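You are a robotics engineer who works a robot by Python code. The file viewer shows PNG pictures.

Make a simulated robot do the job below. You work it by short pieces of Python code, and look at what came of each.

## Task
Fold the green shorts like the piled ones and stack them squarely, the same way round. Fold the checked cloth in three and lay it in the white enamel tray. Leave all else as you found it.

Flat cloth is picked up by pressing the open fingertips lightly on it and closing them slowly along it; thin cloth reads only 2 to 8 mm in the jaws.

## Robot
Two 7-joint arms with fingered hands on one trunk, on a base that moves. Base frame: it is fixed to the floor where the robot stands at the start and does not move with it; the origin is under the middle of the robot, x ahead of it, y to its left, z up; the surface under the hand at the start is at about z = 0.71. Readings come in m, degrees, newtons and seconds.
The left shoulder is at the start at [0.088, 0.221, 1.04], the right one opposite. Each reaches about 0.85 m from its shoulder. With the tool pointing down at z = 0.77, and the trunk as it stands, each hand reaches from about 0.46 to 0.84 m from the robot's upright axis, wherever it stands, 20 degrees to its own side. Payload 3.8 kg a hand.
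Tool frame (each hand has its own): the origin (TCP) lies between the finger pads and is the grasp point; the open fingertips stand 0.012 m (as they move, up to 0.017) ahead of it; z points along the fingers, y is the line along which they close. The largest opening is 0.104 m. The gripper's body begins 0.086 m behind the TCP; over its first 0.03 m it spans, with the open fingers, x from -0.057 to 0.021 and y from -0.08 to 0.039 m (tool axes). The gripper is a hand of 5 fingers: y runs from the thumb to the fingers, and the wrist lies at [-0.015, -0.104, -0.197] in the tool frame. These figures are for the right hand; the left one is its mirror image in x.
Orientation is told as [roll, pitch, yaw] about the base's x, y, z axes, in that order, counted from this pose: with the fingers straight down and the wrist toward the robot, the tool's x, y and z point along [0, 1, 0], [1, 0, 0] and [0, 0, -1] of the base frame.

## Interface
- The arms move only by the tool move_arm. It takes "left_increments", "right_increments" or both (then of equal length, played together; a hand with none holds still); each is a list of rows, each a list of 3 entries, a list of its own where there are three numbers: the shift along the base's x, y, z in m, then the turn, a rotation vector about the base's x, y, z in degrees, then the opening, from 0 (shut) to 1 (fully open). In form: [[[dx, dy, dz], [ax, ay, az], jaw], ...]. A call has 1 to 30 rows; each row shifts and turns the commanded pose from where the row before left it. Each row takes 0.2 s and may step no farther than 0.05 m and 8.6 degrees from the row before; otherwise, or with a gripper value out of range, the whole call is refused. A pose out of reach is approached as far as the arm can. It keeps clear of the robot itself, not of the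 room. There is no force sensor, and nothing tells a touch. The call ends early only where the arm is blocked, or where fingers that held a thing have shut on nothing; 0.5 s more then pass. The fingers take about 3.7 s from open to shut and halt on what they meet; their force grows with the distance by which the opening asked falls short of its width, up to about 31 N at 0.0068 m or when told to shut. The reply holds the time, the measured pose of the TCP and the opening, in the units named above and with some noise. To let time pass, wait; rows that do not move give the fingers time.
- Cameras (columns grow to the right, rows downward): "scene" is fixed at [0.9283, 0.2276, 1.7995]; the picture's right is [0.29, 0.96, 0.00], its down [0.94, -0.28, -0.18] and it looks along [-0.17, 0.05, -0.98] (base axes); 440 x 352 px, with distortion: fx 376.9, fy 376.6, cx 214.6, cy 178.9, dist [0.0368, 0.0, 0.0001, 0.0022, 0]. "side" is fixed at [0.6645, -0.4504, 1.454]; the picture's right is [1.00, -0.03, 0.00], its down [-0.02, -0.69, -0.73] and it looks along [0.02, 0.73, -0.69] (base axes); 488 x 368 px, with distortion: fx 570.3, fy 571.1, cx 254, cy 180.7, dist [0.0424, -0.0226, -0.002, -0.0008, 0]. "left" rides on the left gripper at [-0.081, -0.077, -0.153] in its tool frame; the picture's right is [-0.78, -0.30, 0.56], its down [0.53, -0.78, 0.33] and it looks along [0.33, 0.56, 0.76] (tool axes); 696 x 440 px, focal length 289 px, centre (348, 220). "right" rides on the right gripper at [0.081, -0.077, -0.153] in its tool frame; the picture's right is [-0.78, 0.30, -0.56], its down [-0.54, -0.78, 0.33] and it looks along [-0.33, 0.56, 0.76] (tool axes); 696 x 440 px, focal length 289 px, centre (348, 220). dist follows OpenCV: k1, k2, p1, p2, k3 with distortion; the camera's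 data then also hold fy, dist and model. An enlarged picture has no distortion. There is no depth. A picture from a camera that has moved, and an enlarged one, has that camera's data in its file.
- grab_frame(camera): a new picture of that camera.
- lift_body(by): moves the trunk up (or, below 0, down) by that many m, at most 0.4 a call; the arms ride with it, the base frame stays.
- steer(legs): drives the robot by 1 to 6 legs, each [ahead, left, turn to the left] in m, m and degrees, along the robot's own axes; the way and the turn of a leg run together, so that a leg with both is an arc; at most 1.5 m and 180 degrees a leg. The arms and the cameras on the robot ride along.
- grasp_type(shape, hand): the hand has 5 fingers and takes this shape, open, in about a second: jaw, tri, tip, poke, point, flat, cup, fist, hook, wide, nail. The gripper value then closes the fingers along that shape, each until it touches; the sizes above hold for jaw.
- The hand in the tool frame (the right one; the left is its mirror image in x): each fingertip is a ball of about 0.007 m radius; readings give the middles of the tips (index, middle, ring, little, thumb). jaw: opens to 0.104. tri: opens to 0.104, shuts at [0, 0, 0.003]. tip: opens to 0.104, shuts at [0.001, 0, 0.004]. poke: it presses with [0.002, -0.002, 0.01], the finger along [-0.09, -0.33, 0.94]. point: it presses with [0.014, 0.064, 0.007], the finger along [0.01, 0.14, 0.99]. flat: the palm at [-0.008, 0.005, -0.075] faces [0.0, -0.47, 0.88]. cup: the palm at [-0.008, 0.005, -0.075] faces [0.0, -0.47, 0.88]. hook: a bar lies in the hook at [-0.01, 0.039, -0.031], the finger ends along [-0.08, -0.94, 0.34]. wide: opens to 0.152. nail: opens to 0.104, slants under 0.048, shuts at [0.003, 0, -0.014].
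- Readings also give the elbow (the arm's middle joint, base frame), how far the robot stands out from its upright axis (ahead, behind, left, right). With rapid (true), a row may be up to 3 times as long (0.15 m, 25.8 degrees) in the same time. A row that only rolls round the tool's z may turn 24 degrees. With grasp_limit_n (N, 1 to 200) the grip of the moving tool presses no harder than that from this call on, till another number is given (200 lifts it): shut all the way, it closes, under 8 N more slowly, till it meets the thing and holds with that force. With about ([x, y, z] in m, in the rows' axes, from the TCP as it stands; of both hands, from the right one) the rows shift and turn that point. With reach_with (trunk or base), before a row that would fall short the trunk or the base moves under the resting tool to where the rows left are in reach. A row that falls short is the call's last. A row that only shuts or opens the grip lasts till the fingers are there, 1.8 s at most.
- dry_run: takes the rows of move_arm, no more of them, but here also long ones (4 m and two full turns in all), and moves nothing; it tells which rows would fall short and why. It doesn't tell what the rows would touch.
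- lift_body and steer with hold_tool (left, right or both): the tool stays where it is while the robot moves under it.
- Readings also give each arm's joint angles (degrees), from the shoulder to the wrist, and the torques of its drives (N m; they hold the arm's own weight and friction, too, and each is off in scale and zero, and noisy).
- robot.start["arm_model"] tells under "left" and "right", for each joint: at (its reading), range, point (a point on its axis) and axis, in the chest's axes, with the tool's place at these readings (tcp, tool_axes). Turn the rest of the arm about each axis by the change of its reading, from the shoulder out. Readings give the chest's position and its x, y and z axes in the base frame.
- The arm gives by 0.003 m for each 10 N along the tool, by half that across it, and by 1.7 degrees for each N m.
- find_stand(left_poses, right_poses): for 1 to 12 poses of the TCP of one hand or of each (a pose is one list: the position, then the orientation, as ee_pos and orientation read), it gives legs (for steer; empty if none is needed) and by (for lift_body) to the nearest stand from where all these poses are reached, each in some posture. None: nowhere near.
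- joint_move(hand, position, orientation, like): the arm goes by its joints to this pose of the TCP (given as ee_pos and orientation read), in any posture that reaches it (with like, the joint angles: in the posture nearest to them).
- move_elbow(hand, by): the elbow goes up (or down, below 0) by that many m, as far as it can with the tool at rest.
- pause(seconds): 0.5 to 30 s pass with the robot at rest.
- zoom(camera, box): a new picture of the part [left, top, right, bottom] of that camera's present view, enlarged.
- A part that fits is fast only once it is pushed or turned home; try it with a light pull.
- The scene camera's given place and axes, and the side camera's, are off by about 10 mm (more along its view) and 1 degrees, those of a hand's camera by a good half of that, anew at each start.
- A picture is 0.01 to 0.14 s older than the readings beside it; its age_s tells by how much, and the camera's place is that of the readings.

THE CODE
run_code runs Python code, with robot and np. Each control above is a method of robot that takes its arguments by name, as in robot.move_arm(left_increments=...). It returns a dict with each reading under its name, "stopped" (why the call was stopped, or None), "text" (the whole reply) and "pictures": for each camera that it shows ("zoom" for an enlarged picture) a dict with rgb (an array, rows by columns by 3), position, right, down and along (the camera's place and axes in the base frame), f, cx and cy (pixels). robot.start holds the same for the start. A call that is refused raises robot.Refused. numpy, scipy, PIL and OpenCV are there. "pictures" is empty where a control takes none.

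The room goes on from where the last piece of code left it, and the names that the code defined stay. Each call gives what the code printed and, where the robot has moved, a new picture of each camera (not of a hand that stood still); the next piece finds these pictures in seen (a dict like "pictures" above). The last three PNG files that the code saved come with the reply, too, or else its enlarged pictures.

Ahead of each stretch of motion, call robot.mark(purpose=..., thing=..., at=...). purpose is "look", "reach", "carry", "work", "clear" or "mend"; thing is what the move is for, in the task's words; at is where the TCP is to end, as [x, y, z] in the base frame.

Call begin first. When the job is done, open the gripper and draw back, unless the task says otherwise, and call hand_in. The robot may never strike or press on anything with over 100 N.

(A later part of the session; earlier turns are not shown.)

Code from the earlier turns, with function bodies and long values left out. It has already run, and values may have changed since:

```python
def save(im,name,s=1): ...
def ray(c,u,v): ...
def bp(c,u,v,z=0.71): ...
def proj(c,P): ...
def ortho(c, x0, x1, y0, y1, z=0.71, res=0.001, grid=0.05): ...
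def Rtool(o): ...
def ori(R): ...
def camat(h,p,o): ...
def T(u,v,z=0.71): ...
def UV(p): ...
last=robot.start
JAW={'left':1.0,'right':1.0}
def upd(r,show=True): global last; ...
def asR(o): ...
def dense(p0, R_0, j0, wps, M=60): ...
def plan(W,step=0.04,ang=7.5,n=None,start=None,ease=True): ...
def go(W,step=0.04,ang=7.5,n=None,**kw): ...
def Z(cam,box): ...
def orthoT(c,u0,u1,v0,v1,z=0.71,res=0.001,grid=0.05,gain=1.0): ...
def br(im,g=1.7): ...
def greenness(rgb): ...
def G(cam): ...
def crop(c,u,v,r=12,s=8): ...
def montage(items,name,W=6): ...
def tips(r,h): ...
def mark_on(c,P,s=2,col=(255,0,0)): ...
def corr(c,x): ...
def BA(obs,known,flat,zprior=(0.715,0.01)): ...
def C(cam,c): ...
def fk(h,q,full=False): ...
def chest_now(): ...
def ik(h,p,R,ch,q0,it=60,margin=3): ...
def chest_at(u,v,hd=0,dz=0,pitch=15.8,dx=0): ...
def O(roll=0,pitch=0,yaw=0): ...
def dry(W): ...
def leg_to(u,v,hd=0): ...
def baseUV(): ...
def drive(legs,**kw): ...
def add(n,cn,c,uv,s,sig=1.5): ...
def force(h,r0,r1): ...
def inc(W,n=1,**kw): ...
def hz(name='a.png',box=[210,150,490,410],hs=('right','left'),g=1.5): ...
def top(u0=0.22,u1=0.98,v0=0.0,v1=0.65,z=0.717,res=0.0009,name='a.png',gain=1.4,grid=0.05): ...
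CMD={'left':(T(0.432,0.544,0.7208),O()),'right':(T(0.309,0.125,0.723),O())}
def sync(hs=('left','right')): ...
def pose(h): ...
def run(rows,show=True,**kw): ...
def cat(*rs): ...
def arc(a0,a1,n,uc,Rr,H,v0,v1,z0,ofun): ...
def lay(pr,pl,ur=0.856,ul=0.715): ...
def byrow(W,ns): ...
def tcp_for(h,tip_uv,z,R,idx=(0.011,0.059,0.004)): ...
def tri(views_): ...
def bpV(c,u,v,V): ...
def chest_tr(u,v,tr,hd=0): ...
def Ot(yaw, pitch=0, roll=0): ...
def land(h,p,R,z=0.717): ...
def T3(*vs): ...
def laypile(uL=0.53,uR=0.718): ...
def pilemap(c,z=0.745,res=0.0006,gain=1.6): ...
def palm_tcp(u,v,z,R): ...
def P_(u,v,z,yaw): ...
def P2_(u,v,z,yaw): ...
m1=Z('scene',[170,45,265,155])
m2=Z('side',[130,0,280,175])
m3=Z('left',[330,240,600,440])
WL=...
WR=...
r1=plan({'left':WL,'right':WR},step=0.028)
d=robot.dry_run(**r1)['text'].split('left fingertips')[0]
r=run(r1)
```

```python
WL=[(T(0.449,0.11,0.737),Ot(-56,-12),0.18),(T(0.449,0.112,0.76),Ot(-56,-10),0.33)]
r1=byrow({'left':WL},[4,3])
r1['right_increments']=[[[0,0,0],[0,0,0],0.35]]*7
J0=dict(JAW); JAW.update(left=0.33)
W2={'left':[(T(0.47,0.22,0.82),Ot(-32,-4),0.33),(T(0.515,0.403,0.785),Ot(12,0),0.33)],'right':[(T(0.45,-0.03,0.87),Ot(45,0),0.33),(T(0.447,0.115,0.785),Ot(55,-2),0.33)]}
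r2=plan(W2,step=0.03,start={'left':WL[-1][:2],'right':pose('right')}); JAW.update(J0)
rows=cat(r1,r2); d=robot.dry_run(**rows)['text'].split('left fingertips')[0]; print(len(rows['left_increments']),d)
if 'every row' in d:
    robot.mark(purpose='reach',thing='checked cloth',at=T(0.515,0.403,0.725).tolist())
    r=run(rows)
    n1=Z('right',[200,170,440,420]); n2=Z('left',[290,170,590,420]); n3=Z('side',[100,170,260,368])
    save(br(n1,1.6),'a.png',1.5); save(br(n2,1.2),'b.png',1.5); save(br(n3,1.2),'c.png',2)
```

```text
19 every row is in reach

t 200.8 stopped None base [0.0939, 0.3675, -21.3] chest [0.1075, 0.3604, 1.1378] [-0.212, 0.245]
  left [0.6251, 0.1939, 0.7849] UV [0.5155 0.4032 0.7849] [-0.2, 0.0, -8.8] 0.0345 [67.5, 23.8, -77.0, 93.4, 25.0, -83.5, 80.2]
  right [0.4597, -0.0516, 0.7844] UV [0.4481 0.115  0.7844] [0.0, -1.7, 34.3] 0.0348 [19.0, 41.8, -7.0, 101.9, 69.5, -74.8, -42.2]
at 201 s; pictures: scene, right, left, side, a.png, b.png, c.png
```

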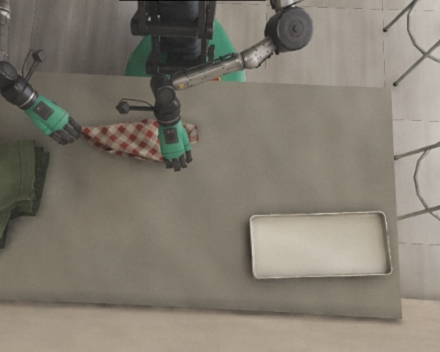

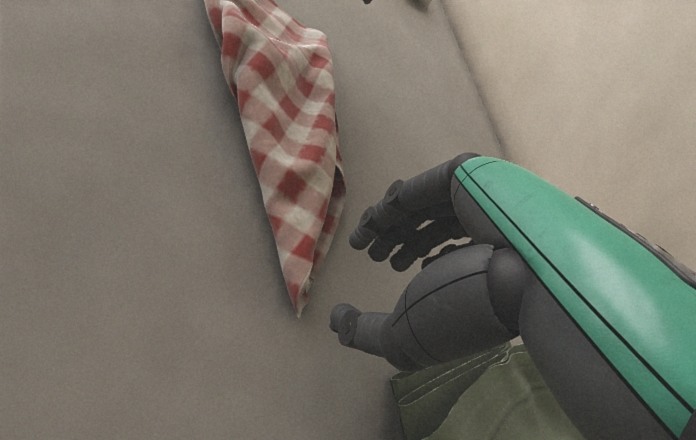

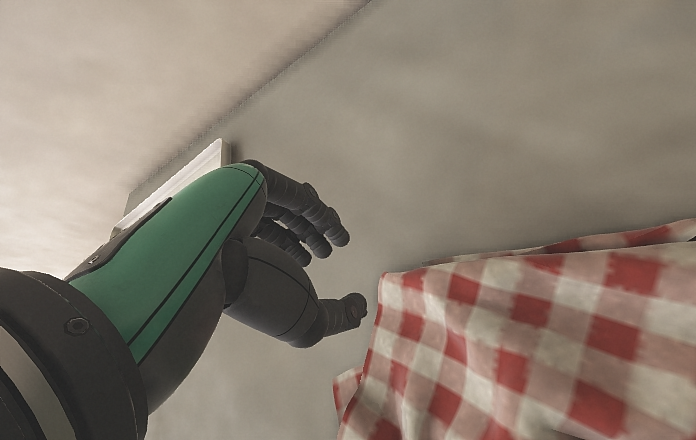

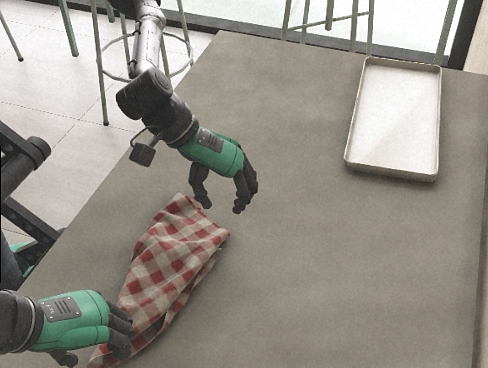

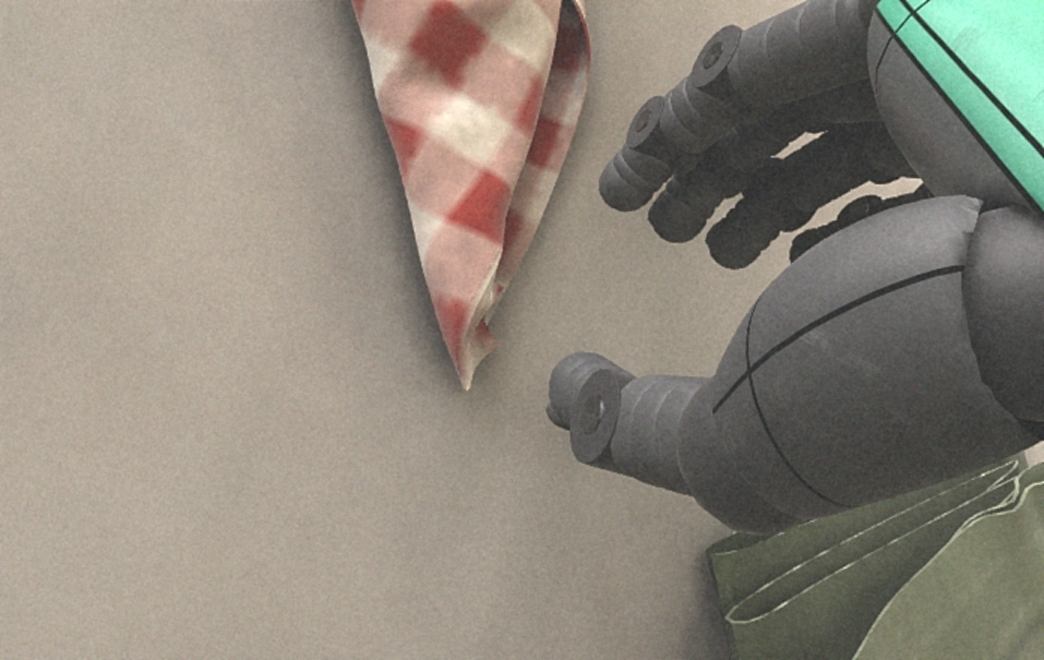

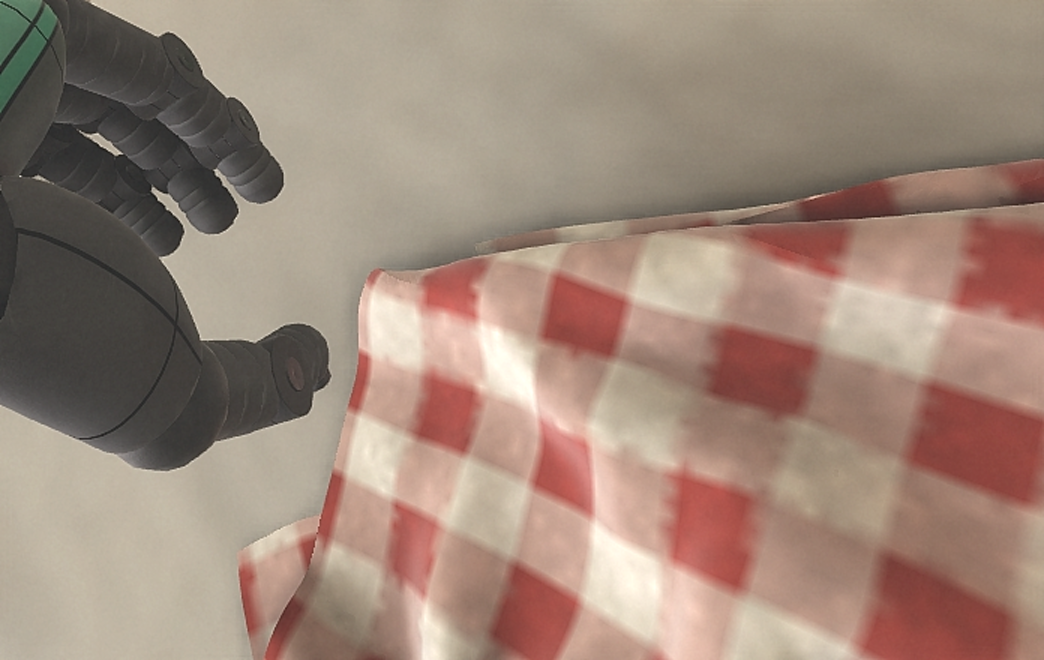

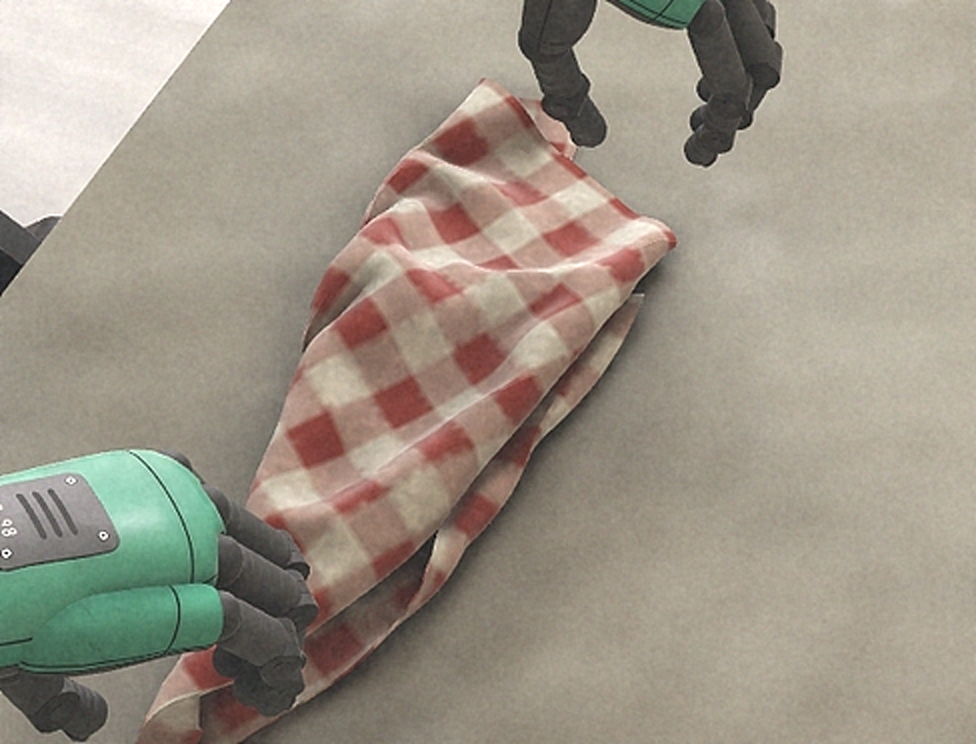

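```python
import inspect
print(CMD, JAW)
top(0.25,0.93,-0.1,0.75,0.712,0.001,'a.png',1.0)
```

```text
{'left': (array([0.6245, 0.1939, 0.785 ]), array([[ 0.153 ,  0.9882,  0.    ],
       [ 0.9882, -0.153 , -0.    ],
       [ 0.    , -0.    , -1.    ]])), 'right': (array([ 0.4587, -0.0512,  0.785 ]), array([[-0.5621,  0.8266,  0.0289],
       [ 0.8271,  0.5617,  0.0196],
       [ 0.    ,  0.0349, -0.9994]]))} {'left': 0.33, 'right': 0.33}
at 201 s; pictures: a.png
```

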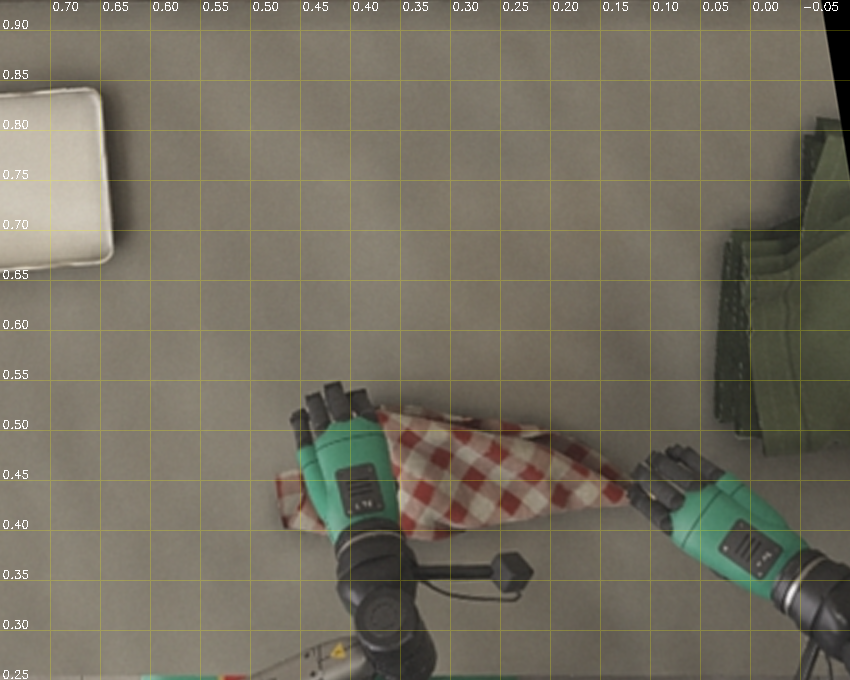

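```python
n1=G('right'); n2=G('left'); n3=Z('side',[0,60,330,330])
save(br(n1,1.3),'a.png',1.6); save(br(n2,1.3),'b.png',1.6); save(br(n3,1.2),'c.png',1)
print(UV(last['left_ee_pos']),UV(last['right_ee_pos']))
```

```text
[0.5155 0.4032 0.7849] [0.4481 0.115  0.7844]
at 201 s; pictures: a.png, b.png, c.png
```

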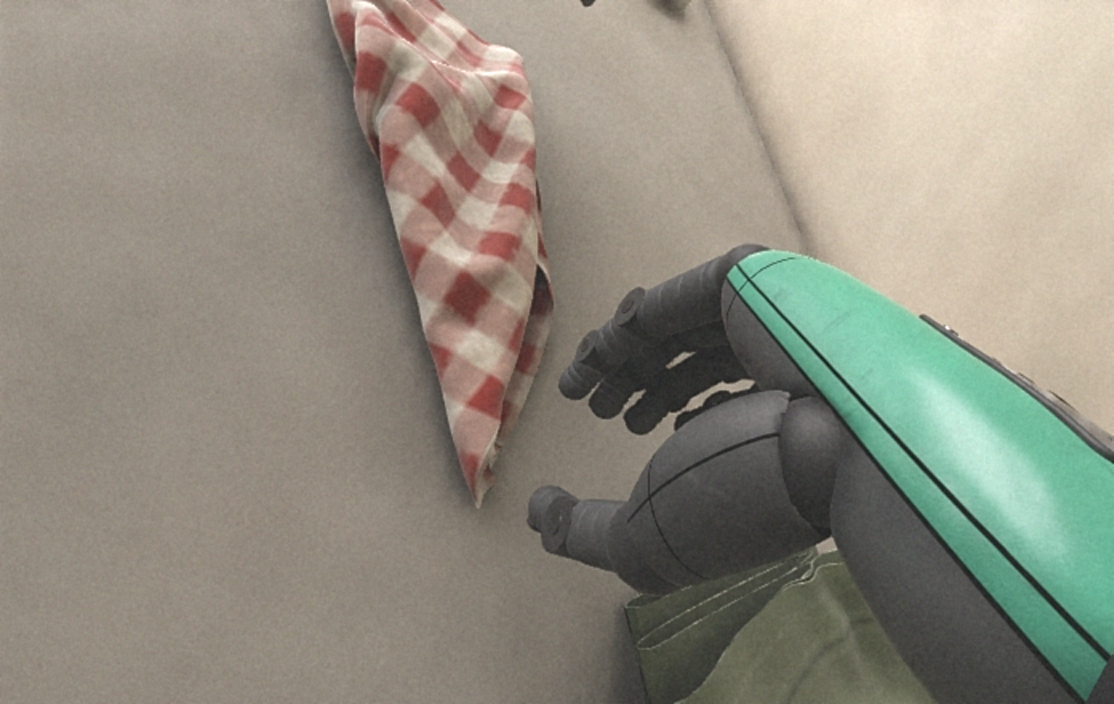

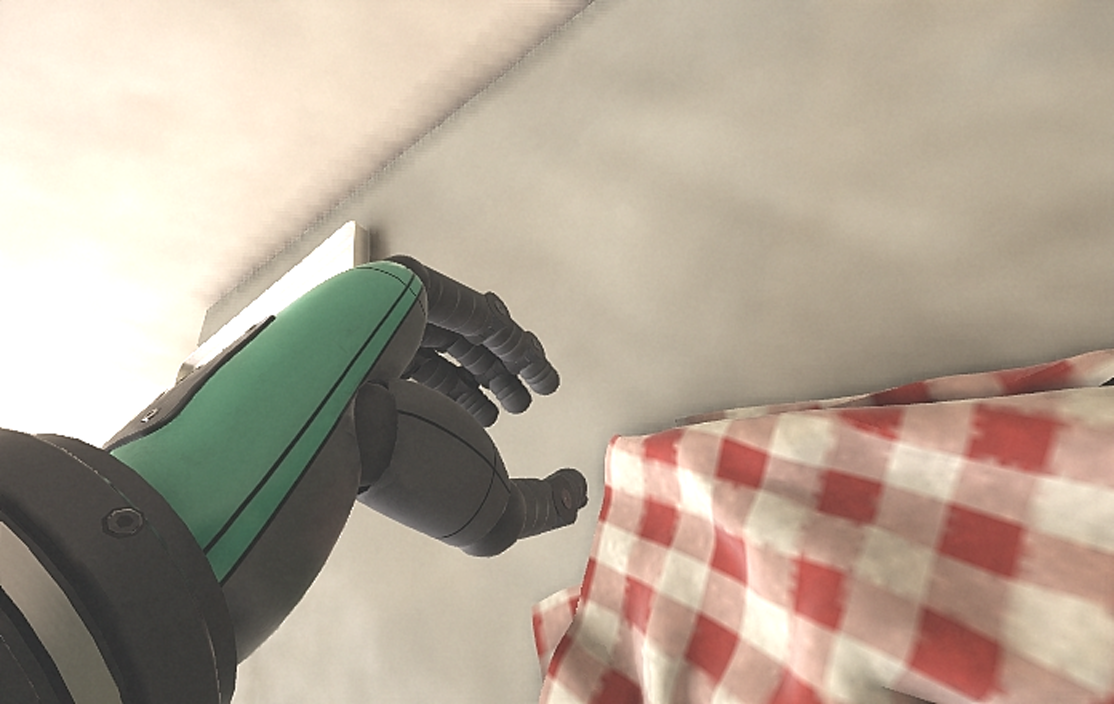

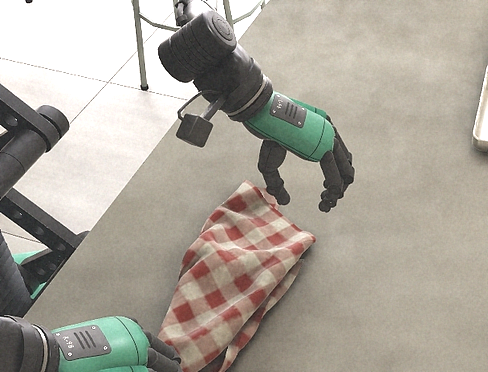

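```python
n1=Z('right',[250,220,400,340]); n2=Z('left',[310,220,520,400]); n3=Z('side',[70,160,250,310])
save(br(n1,1.3),'a.png',1.5); save(br(n2,1.2),'b.png',1.5); save(br(n3,1.1),'c.png',2)
print(n1['rgb'].shape,n2['rgb'].shape,n3['rgb'].shape)
for h in('left','right'): print(h,np.round([UV(p) for p in tips(last,h)],4))
```

```text
(440, 696, 3) (440, 696, 3) (372, 488, 3)
left [[0.5402 0.4028 0.7806]
 [0.5368 0.4197 0.7811]
 [0.533  0.4358 0.7855]
 [0.5334 0.4509 0.7972]
 [0.4906 0.3976 0.7816]]
right [[0.4568 0.1381 0.7804]
 [0.4715 0.13   0.7817]
 [0.484  0.1197 0.7847]
 [0.498  0.1125 0.797 ]
 [0.4333 0.0939 0.7799]]
at 201 s; pictures: a.png, b.png, c.png
```

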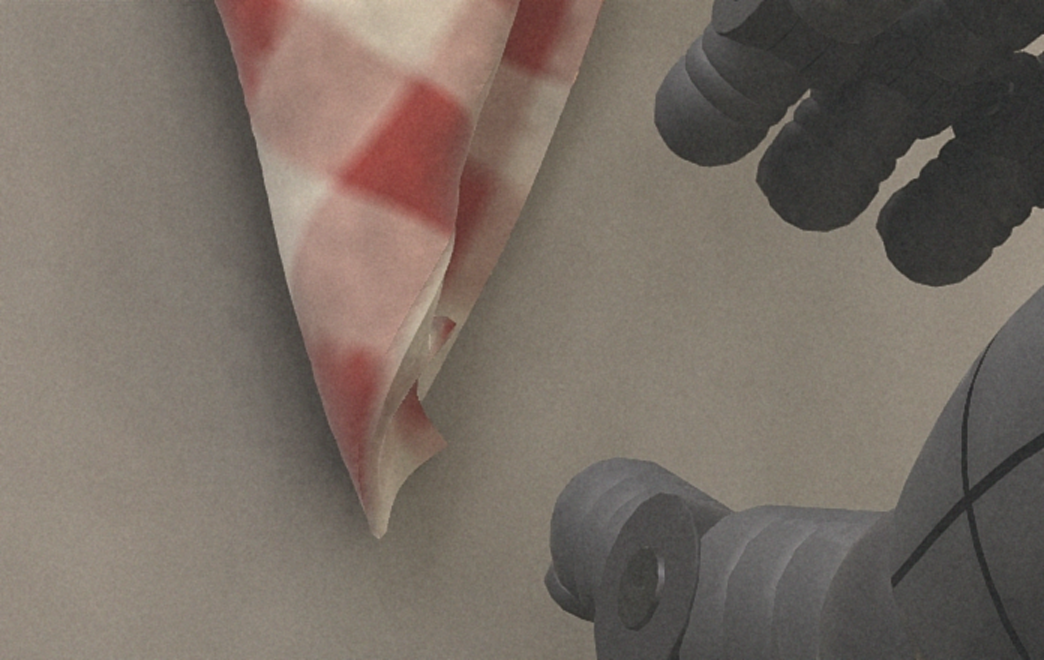

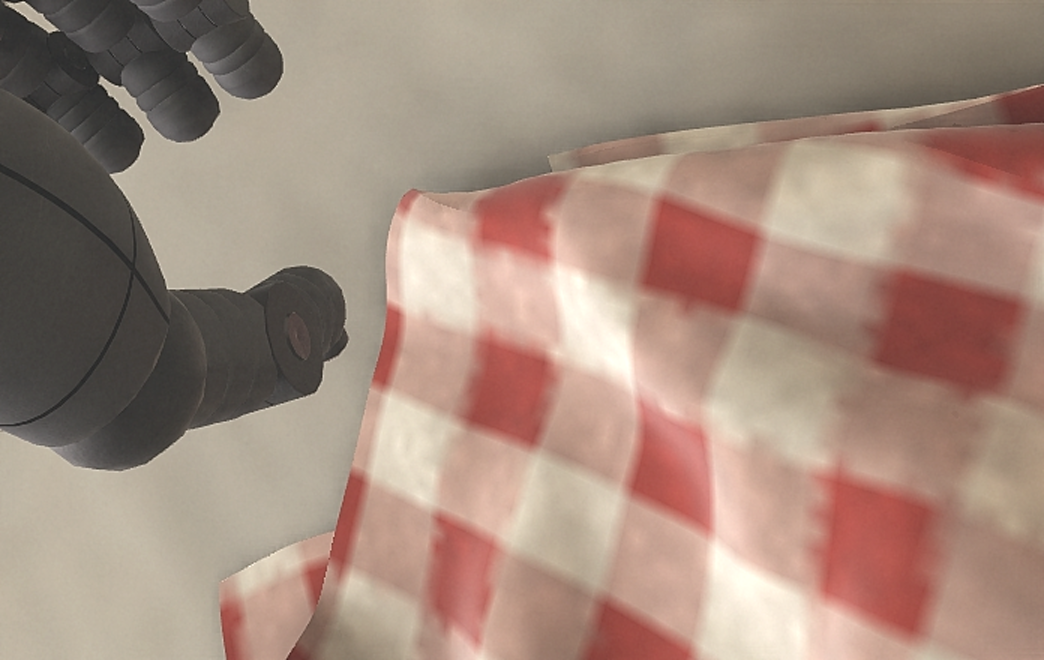

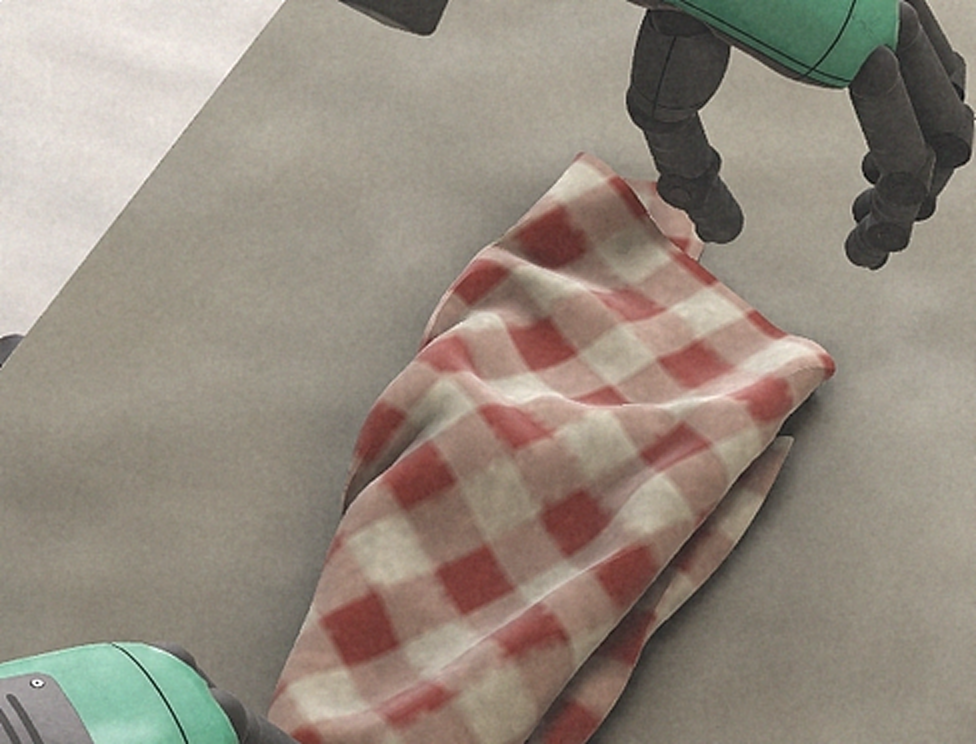

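```python
c1=C('right',n1); c2=C('left',n2); c3=C('side',n3)
def B(c,px,s,z): return np.round(UV(bp(c,(px[0]+.5)/s-.5,(px[1]+.5)/s-.5,z)),4)
for nm,px in [('tip',(378,538)),('corner',(447,443)),('Ledge',(310,360)),('Redge',(450,345)),('L2',(262,170)),('R2',(535,160))]:
    print(nm,[B(c1,px,1.5,z) for z in(0.713,0.722,0.73)])
print('P',T3((c2,(413,190),1.5),(c3,(834,370),2)))
print("P'",T3((c2,(549,156),1.5),(c3,(793,437),2)))
sc=C('scene',Z('scene',[150,60,330,220]))
print(last['left_joint angles'],last['right_joint angles'])
for yw in (15,25,35):
    rows=plan({'right':[(T(0.446,0.122,0.75),Ot(yw,-2),0.33),(T(0.446,0.122,0.724),Ot(yw,-2),0.33)]})
    print(yw,robot.dry_run(**rows)['text'][:300])
```

```text
tip [array([0.4399, 0.1009, 0.713 ]), array([0.4356, 0.1009, 0.722 ]), array([0.4317, 0.1009, 0.73  ])]
corner [array([0.4528, 0.1114, 0.713 ]), array([0.4479, 0.1109, 0.722 ]), array([0.4436, 0.1105, 0.73  ])]
Ledge [array([0.4342, 0.1259, 0.713 ]), array([0.4302, 0.1248, 0.722 ]), array([0.4266, 0.1239, 0.73  ])]
Redge [array([0.4561, 0.1249, 0.713 ]), array([0.4511, 0.1239, 0.722 ]), array([0.4466, 0.123 , 0.73  ])]
L2 [array([0.4316, 0.1532, 0.713 ]), array([0.4277, 0.151 , 0.722 ]), array([0.4242, 0.149 , 0.73  ])]
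R2 [array([0.4771, 0.1514, 0.713 ]), array([0.4712, 0.1493, 0.722 ]), array([0.4659, 0.1473, 0.73  ])]
P (array([0.5294, 0.4027, 0.7208]), [array([-3.8, -1.1]), array([-1.4,  1.6])])
P' (array([0.5273, 0.3694, 0.7226]), [array([-5.2, -2. ]), array([-2. ,  1.9])])
[67.5, 23.8, -77.0, 93.4, 25.0, -83.5, 80.2] [19.0, 41.8, -7.0, 101.9, 69.5, -74.8, -42.2]
15 every row is in reach
right fingertips at the last pose, as now bent (base frame): [[0.486, -0.041, 0.72], [0.485, -0.058, 0.72], [0.483, -0.074, 0.724], [0.483, -0.09, 0.736], [0.436, -0.042, 0.719]]
25 every row is in reach
right fingertips at the last pose, as now bent (base frame): [[0.485, -0.037, 0.72], [0.487, -0.054, 0.72], [0.488, -0.07, 0.724], [0.491, -0.086, 0.736], [0.435, -0.047, 0.719]]
35 every row is in reach
right fingertips at the last pose, as now bent (base frame): [[0.483, -0.033, 0.72], [0.488, -0.049, 0.72], [0.492, -0.065, 0.724], [0.497, -0.08, 0.736], [0.436, -0.051, 0.719]]
at 201 s; pictures: scene, side, 318_zoom.png
```

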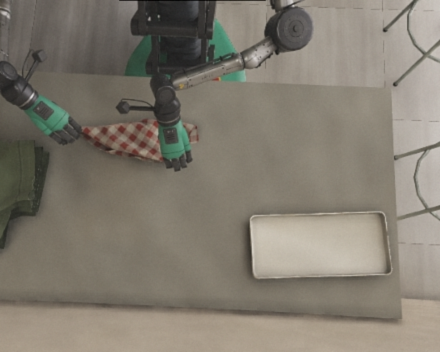

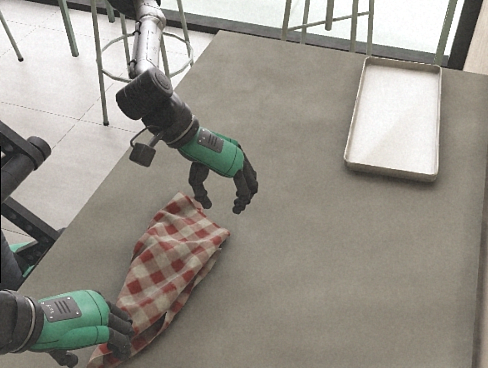

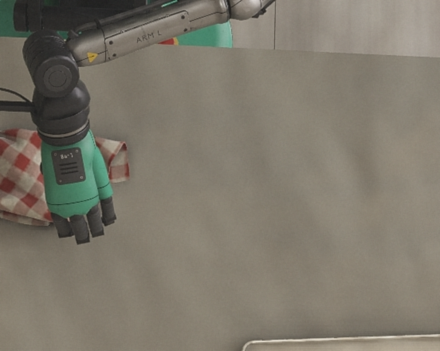

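```python
pA=T(0.441,0.119,0.7245); pP=T(0.519,0.401,0.7235)
robot.mark(purpose='reach',thing='checked cloth',at=pP.tolist())
r0=last
up=np.array([0,0,1.])
rows=byrow({'left':[(pP+up*0.02,Ot(12,0),0.37),(pP,Ot(12,0),0.37)],'right':[(pA+up*0.02,Ot(12,-2),0.42),(pA,Ot(12,-2),0.42)]},[6,3])
r1=run(rows)
for h in('left','right'): print(h,force(h,r0,r1)[0].round(1),np.round([UV(p) for p in tips(r1,h)],4))
n1=Z('right',[230,170,420,340]); n2=Z('left',[280,170,500,400])
save(br(n1,1.3),'a.png',1.3); save(br(n2,1.2),'b.png',1.3)
```

```text
t 203.2 stopped None base [0.0938, 0.3675, -21.3] chest [0.1071, 0.3609, 1.1385] [-0.212, 0.245]
  left [0.6281, 0.1906, 0.7226] UV [0.5195 0.4012 0.7226] [-0.2, 0.0, -8.9] 0.0385 [62.9, 20.9, -79.3, 85.1, 20.1, -76.1, 81.5]
  right [0.4557, -0.0459, 0.7255] UV [0.4423 0.1189 0.7255] [-0.1, -1.7, -8.8] 0.0428 [4.4, 30.2, -5.3, 112.1, 27.7, -63.3, 3.7]
left [-0.   0.1  0. ] [[0.546  0.4006 0.718 ]
 [0.5419 0.4168 0.7181]
 [0.54   0.4341 0.7224]
 [0.5381 0.4491 0.7344]
 [0.4928 0.3972 0.7198]]
right [-3.5  0.9  8.2] [[0.4685 0.1301 0.7228]
 [0.4737 0.1138 0.7223]
 [0.4758 0.0989 0.7261]
 [0.4811 0.0827 0.7385]
 [0.4127 0.1123 0.7216]]
at 203 s; pictures: scene, right, left, side, a.png, b.png
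```

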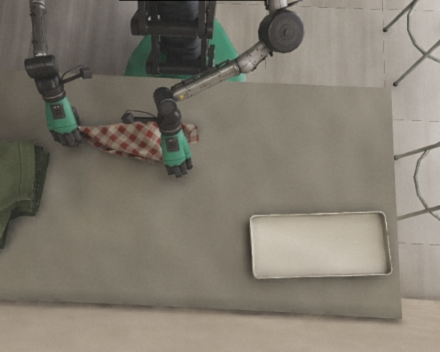

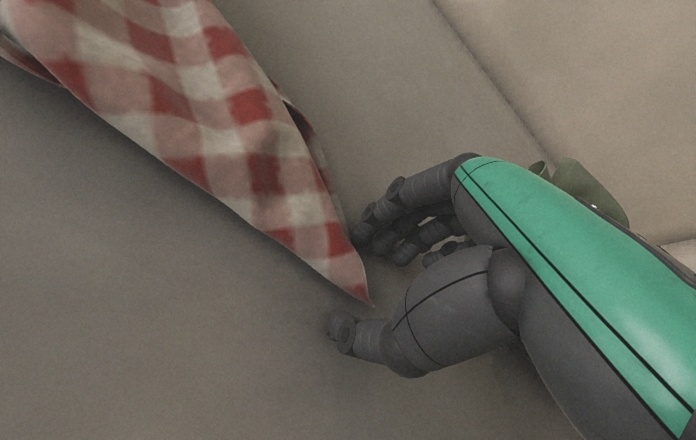

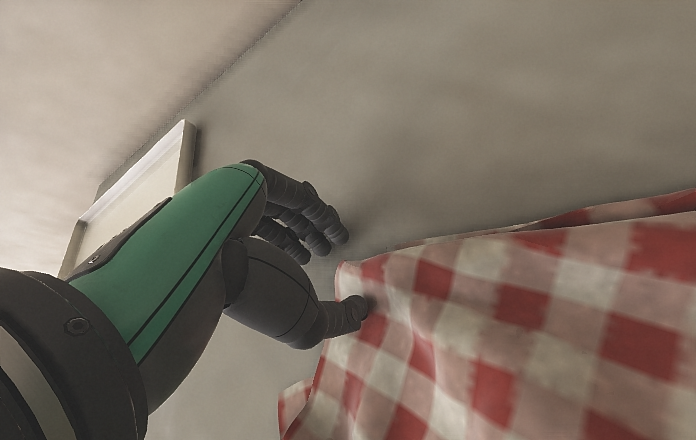

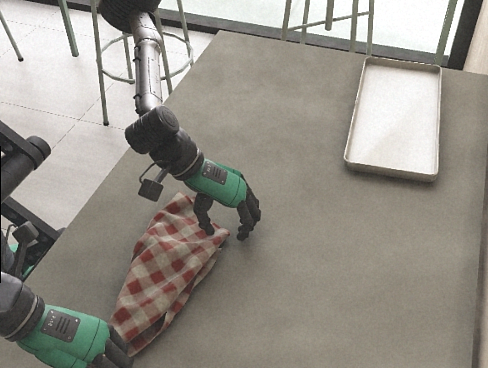

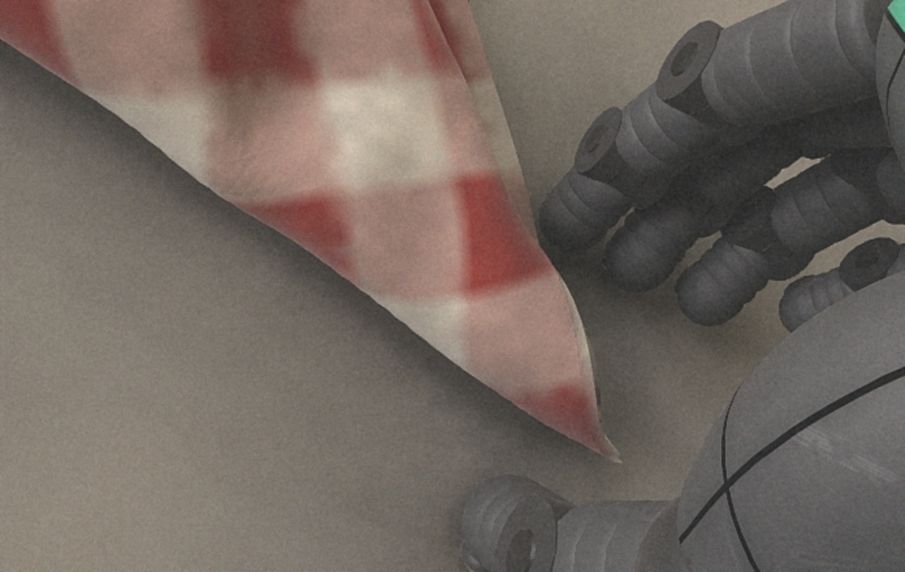

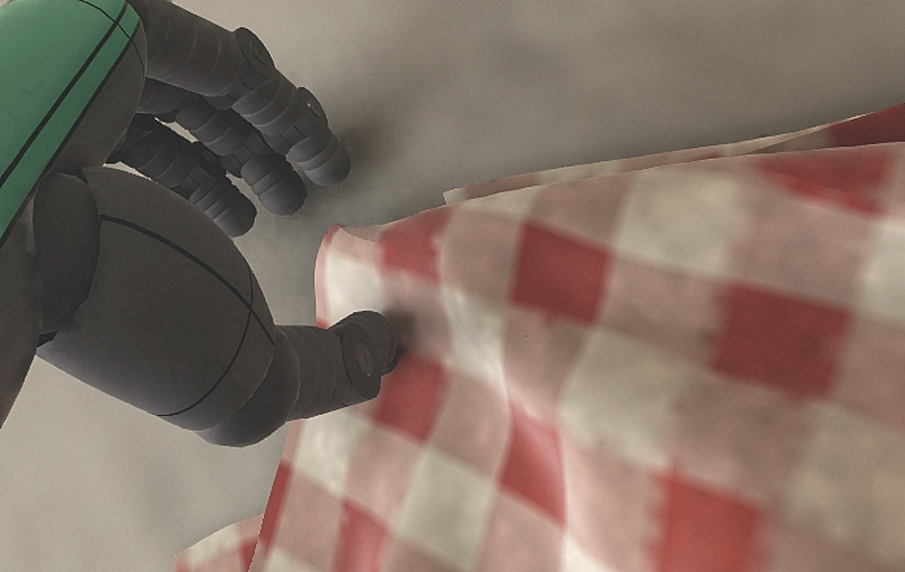

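```python
robot.mark(purpose='reach',thing='checked cloth',at=T(0.503,0.398,0.721).tolist())
rows=byrow({'left':[(T(0.516,0.4005,0.721),Ot(12,-1),0.30),(T(0.503,0.398,0.721),Ot(12,-1),0.0)],
            'right':[(T(0.441,0.119,0.725),Ot(12,-2),0.33),(T(0.441,0.119,0.725),Ot(12,-2),0.0)]},[2,8])
r2=run(rows)
for h in('left','right'): print(h,force(h,r0,r2)[0].round(1),np.round([UV(p) for p in tips(r2,h)],4))
n1=Z('right',[230,170,420,340]); n2=Z('left',[280,170,500,400])
save(br(n1,1.3),'a.png',1.3); save(br(n2,1.2),'b.png',1.3)
```

```text
t 205.7 stopped None base [0.0939, 0.3675, -21.3] chest [0.107, 0.3608, 1.1387] [-0.212, 0.245]
  left [0.6121, 0.1933, 0.72] UV [0.5036 0.3981 0.72  ] [-0.3, -0.8, -8.8] 0.006 [62.4, 22.0, -81.2, 88.7, 18.5, -77.5, 84.6]
  right [0.4548, -0.0459, 0.7248] UV [0.4415 0.1186 0.7248] [-0.1, -1.9, -8.7] 0.0043 [4.0, 30.2, -5.2, 112.2, 27.7, -62.9, 3.6]
left [0.4 0.6 0.9] [[0.5162 0.3909 0.7164]
 [0.5089 0.4101 0.7183]
 [0.5038 0.4267 0.72  ]
 [0.5022 0.4425 0.7317]
 [0.5054 0.3957 0.7218]]
right [-3.   0.6  6.9] [[0.4491 0.1304 0.7209]
 [0.4495 0.1089 0.7233]
 [0.4522 0.0933 0.7242]
 [0.4568 0.0779 0.7367]
 [0.4438 0.1215 0.727 ]]
at 206 s; pictures: scene, right, left, side, a.png, b.png
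```

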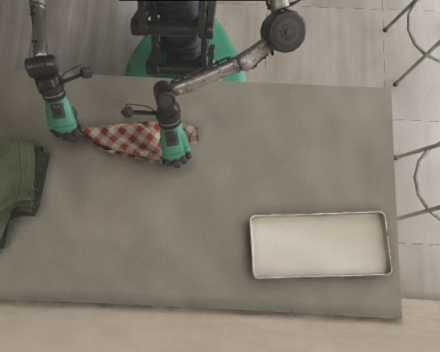

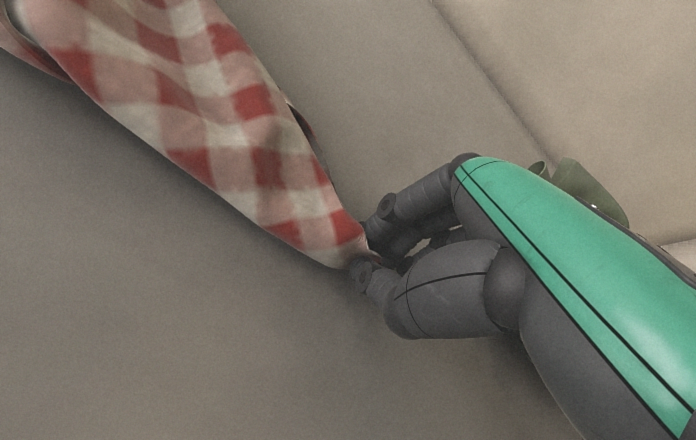

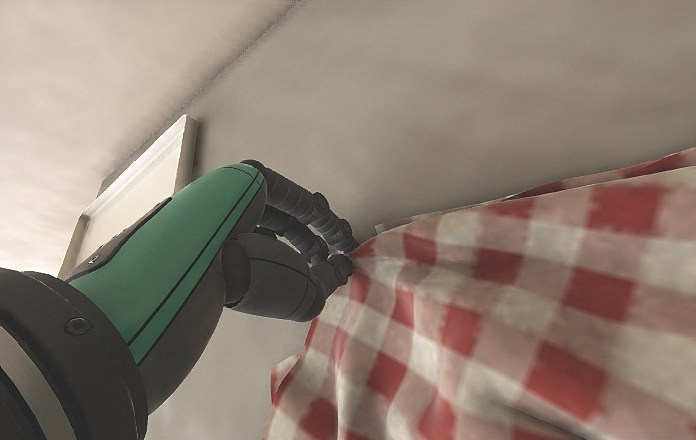

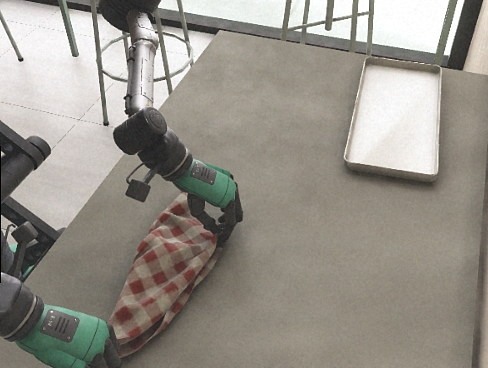

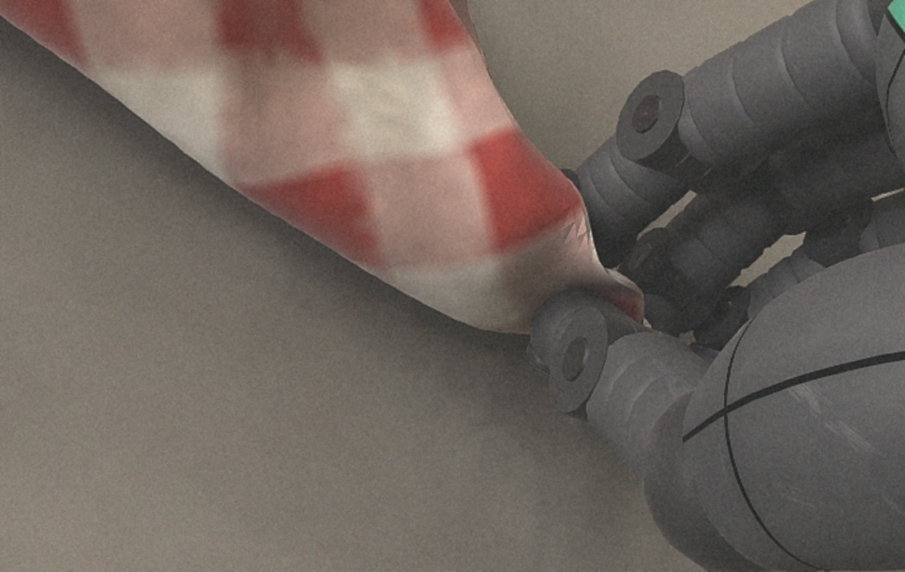

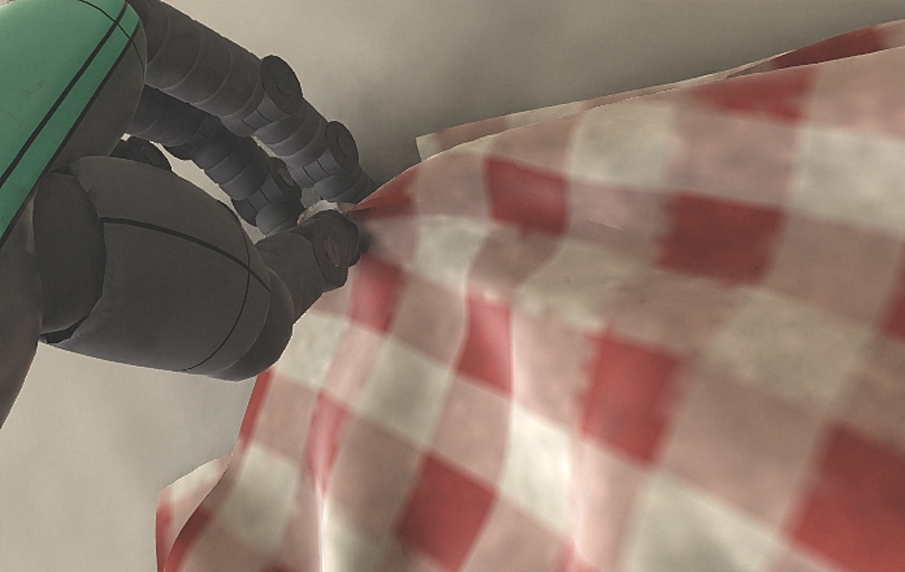

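```python
robot.mark(purpose='work',thing='checked cloth',at=T(0.40,0.39,0.815).tolist())
pr=T(0.4415,0.119,0.732)
W={'left':[(T(0.495,0.397,0.76),Ot(12,-1),0),(T(0.455,0.395,0.80),Ot(12,-1),0),(T(0.40,0.39,0.815),Ot(12,-1),0)],
   'right':[(pr,Ot(12,-2),0)]*3}
rows=plan(W,step=0.025); print(robot.dry_run(**rows)['text'][:60])
r3=run(rows)
n3=Z('side',[40,130,290,340]); save(br(n3,1.1),'c.png',2)
sc=top(0.25,0.65,0.0,0.6,0.715,0.0006,'a.png',1.3)
```

```text
every row is in reach
left fingertips at the last pose, as n
t 208.6 stopped None base [0.0939, 0.3675, -21.3] chest [0.1075, 0.3605, 1.1379] [-0.212, 0.245]
  left [0.513, 0.2227, 0.8146] UV [0.4005 0.3904 0.8146] [-0.1, -1.2, -8.8] 0.0018 [63.1, 27.7, -78.7, 118.0, 20.2, -100.8, 90.2]
  right [0.4557, -0.0455, 0.7307] UV [0.4422 0.1193 0.7307] [-0.1, -1.8, -8.7] 0.001 [4.4, 30.4, -5.0, 113.0, 27.9, -64.1, 3.9]
at 210 s; pictures: scene, right, left, side, c.png, a.png
```

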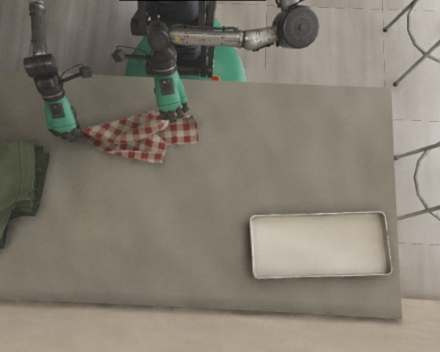

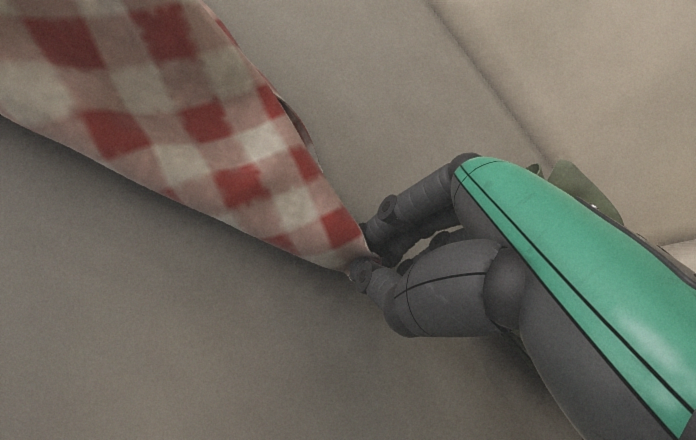

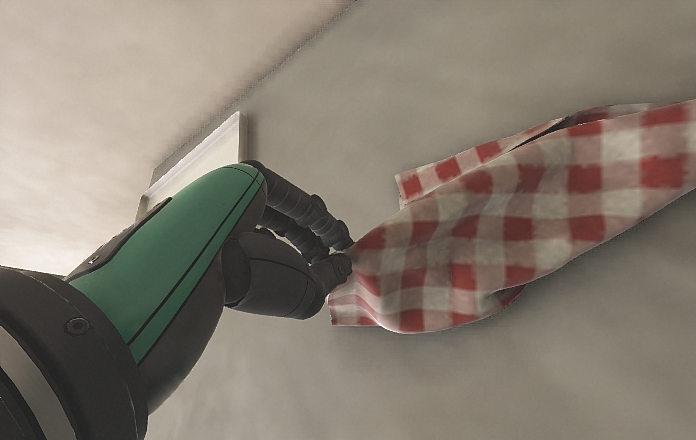

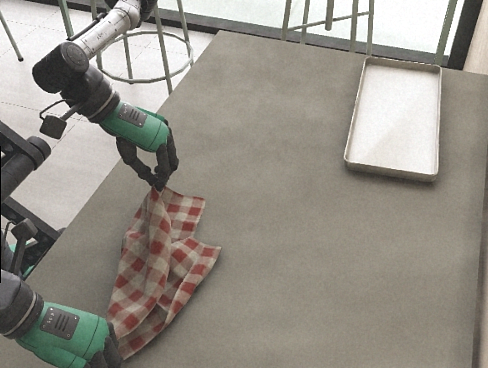

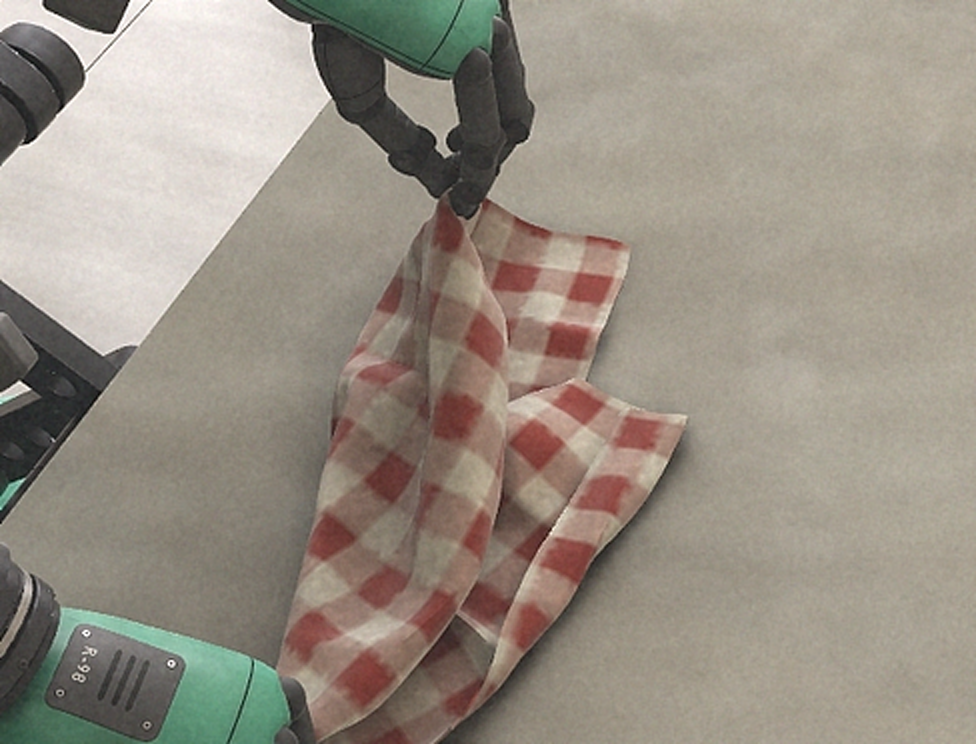

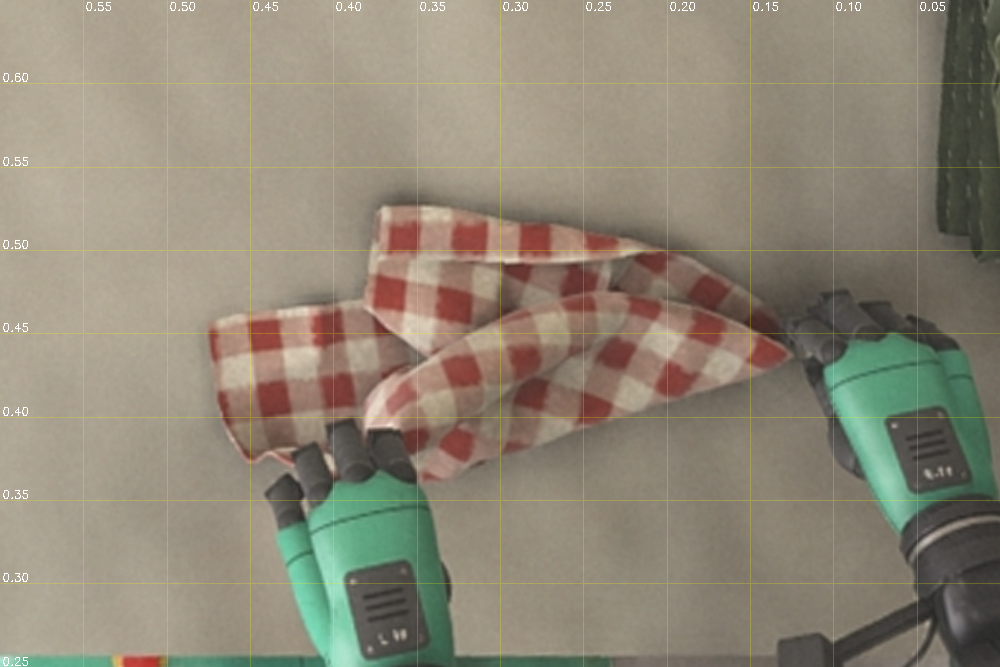

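```python
n3=Z('side',[130,210,240,340]); save(br(n3,1.15),'c.png',2.2)
n2=Z('left',[370,80,640,250]); save(br(n2,1.2),'b.png',1.6)
sc=Z('scene',[80,105,205,175]); save(br(sc,1.4),'a.png',2.4)
print(n3['rgb'].shape,sc['rgb'].shape)
```

```text
(372, 488, 3) (351, 440, 3)
at 214 s; pictures: c.png, b.png, a.png
```

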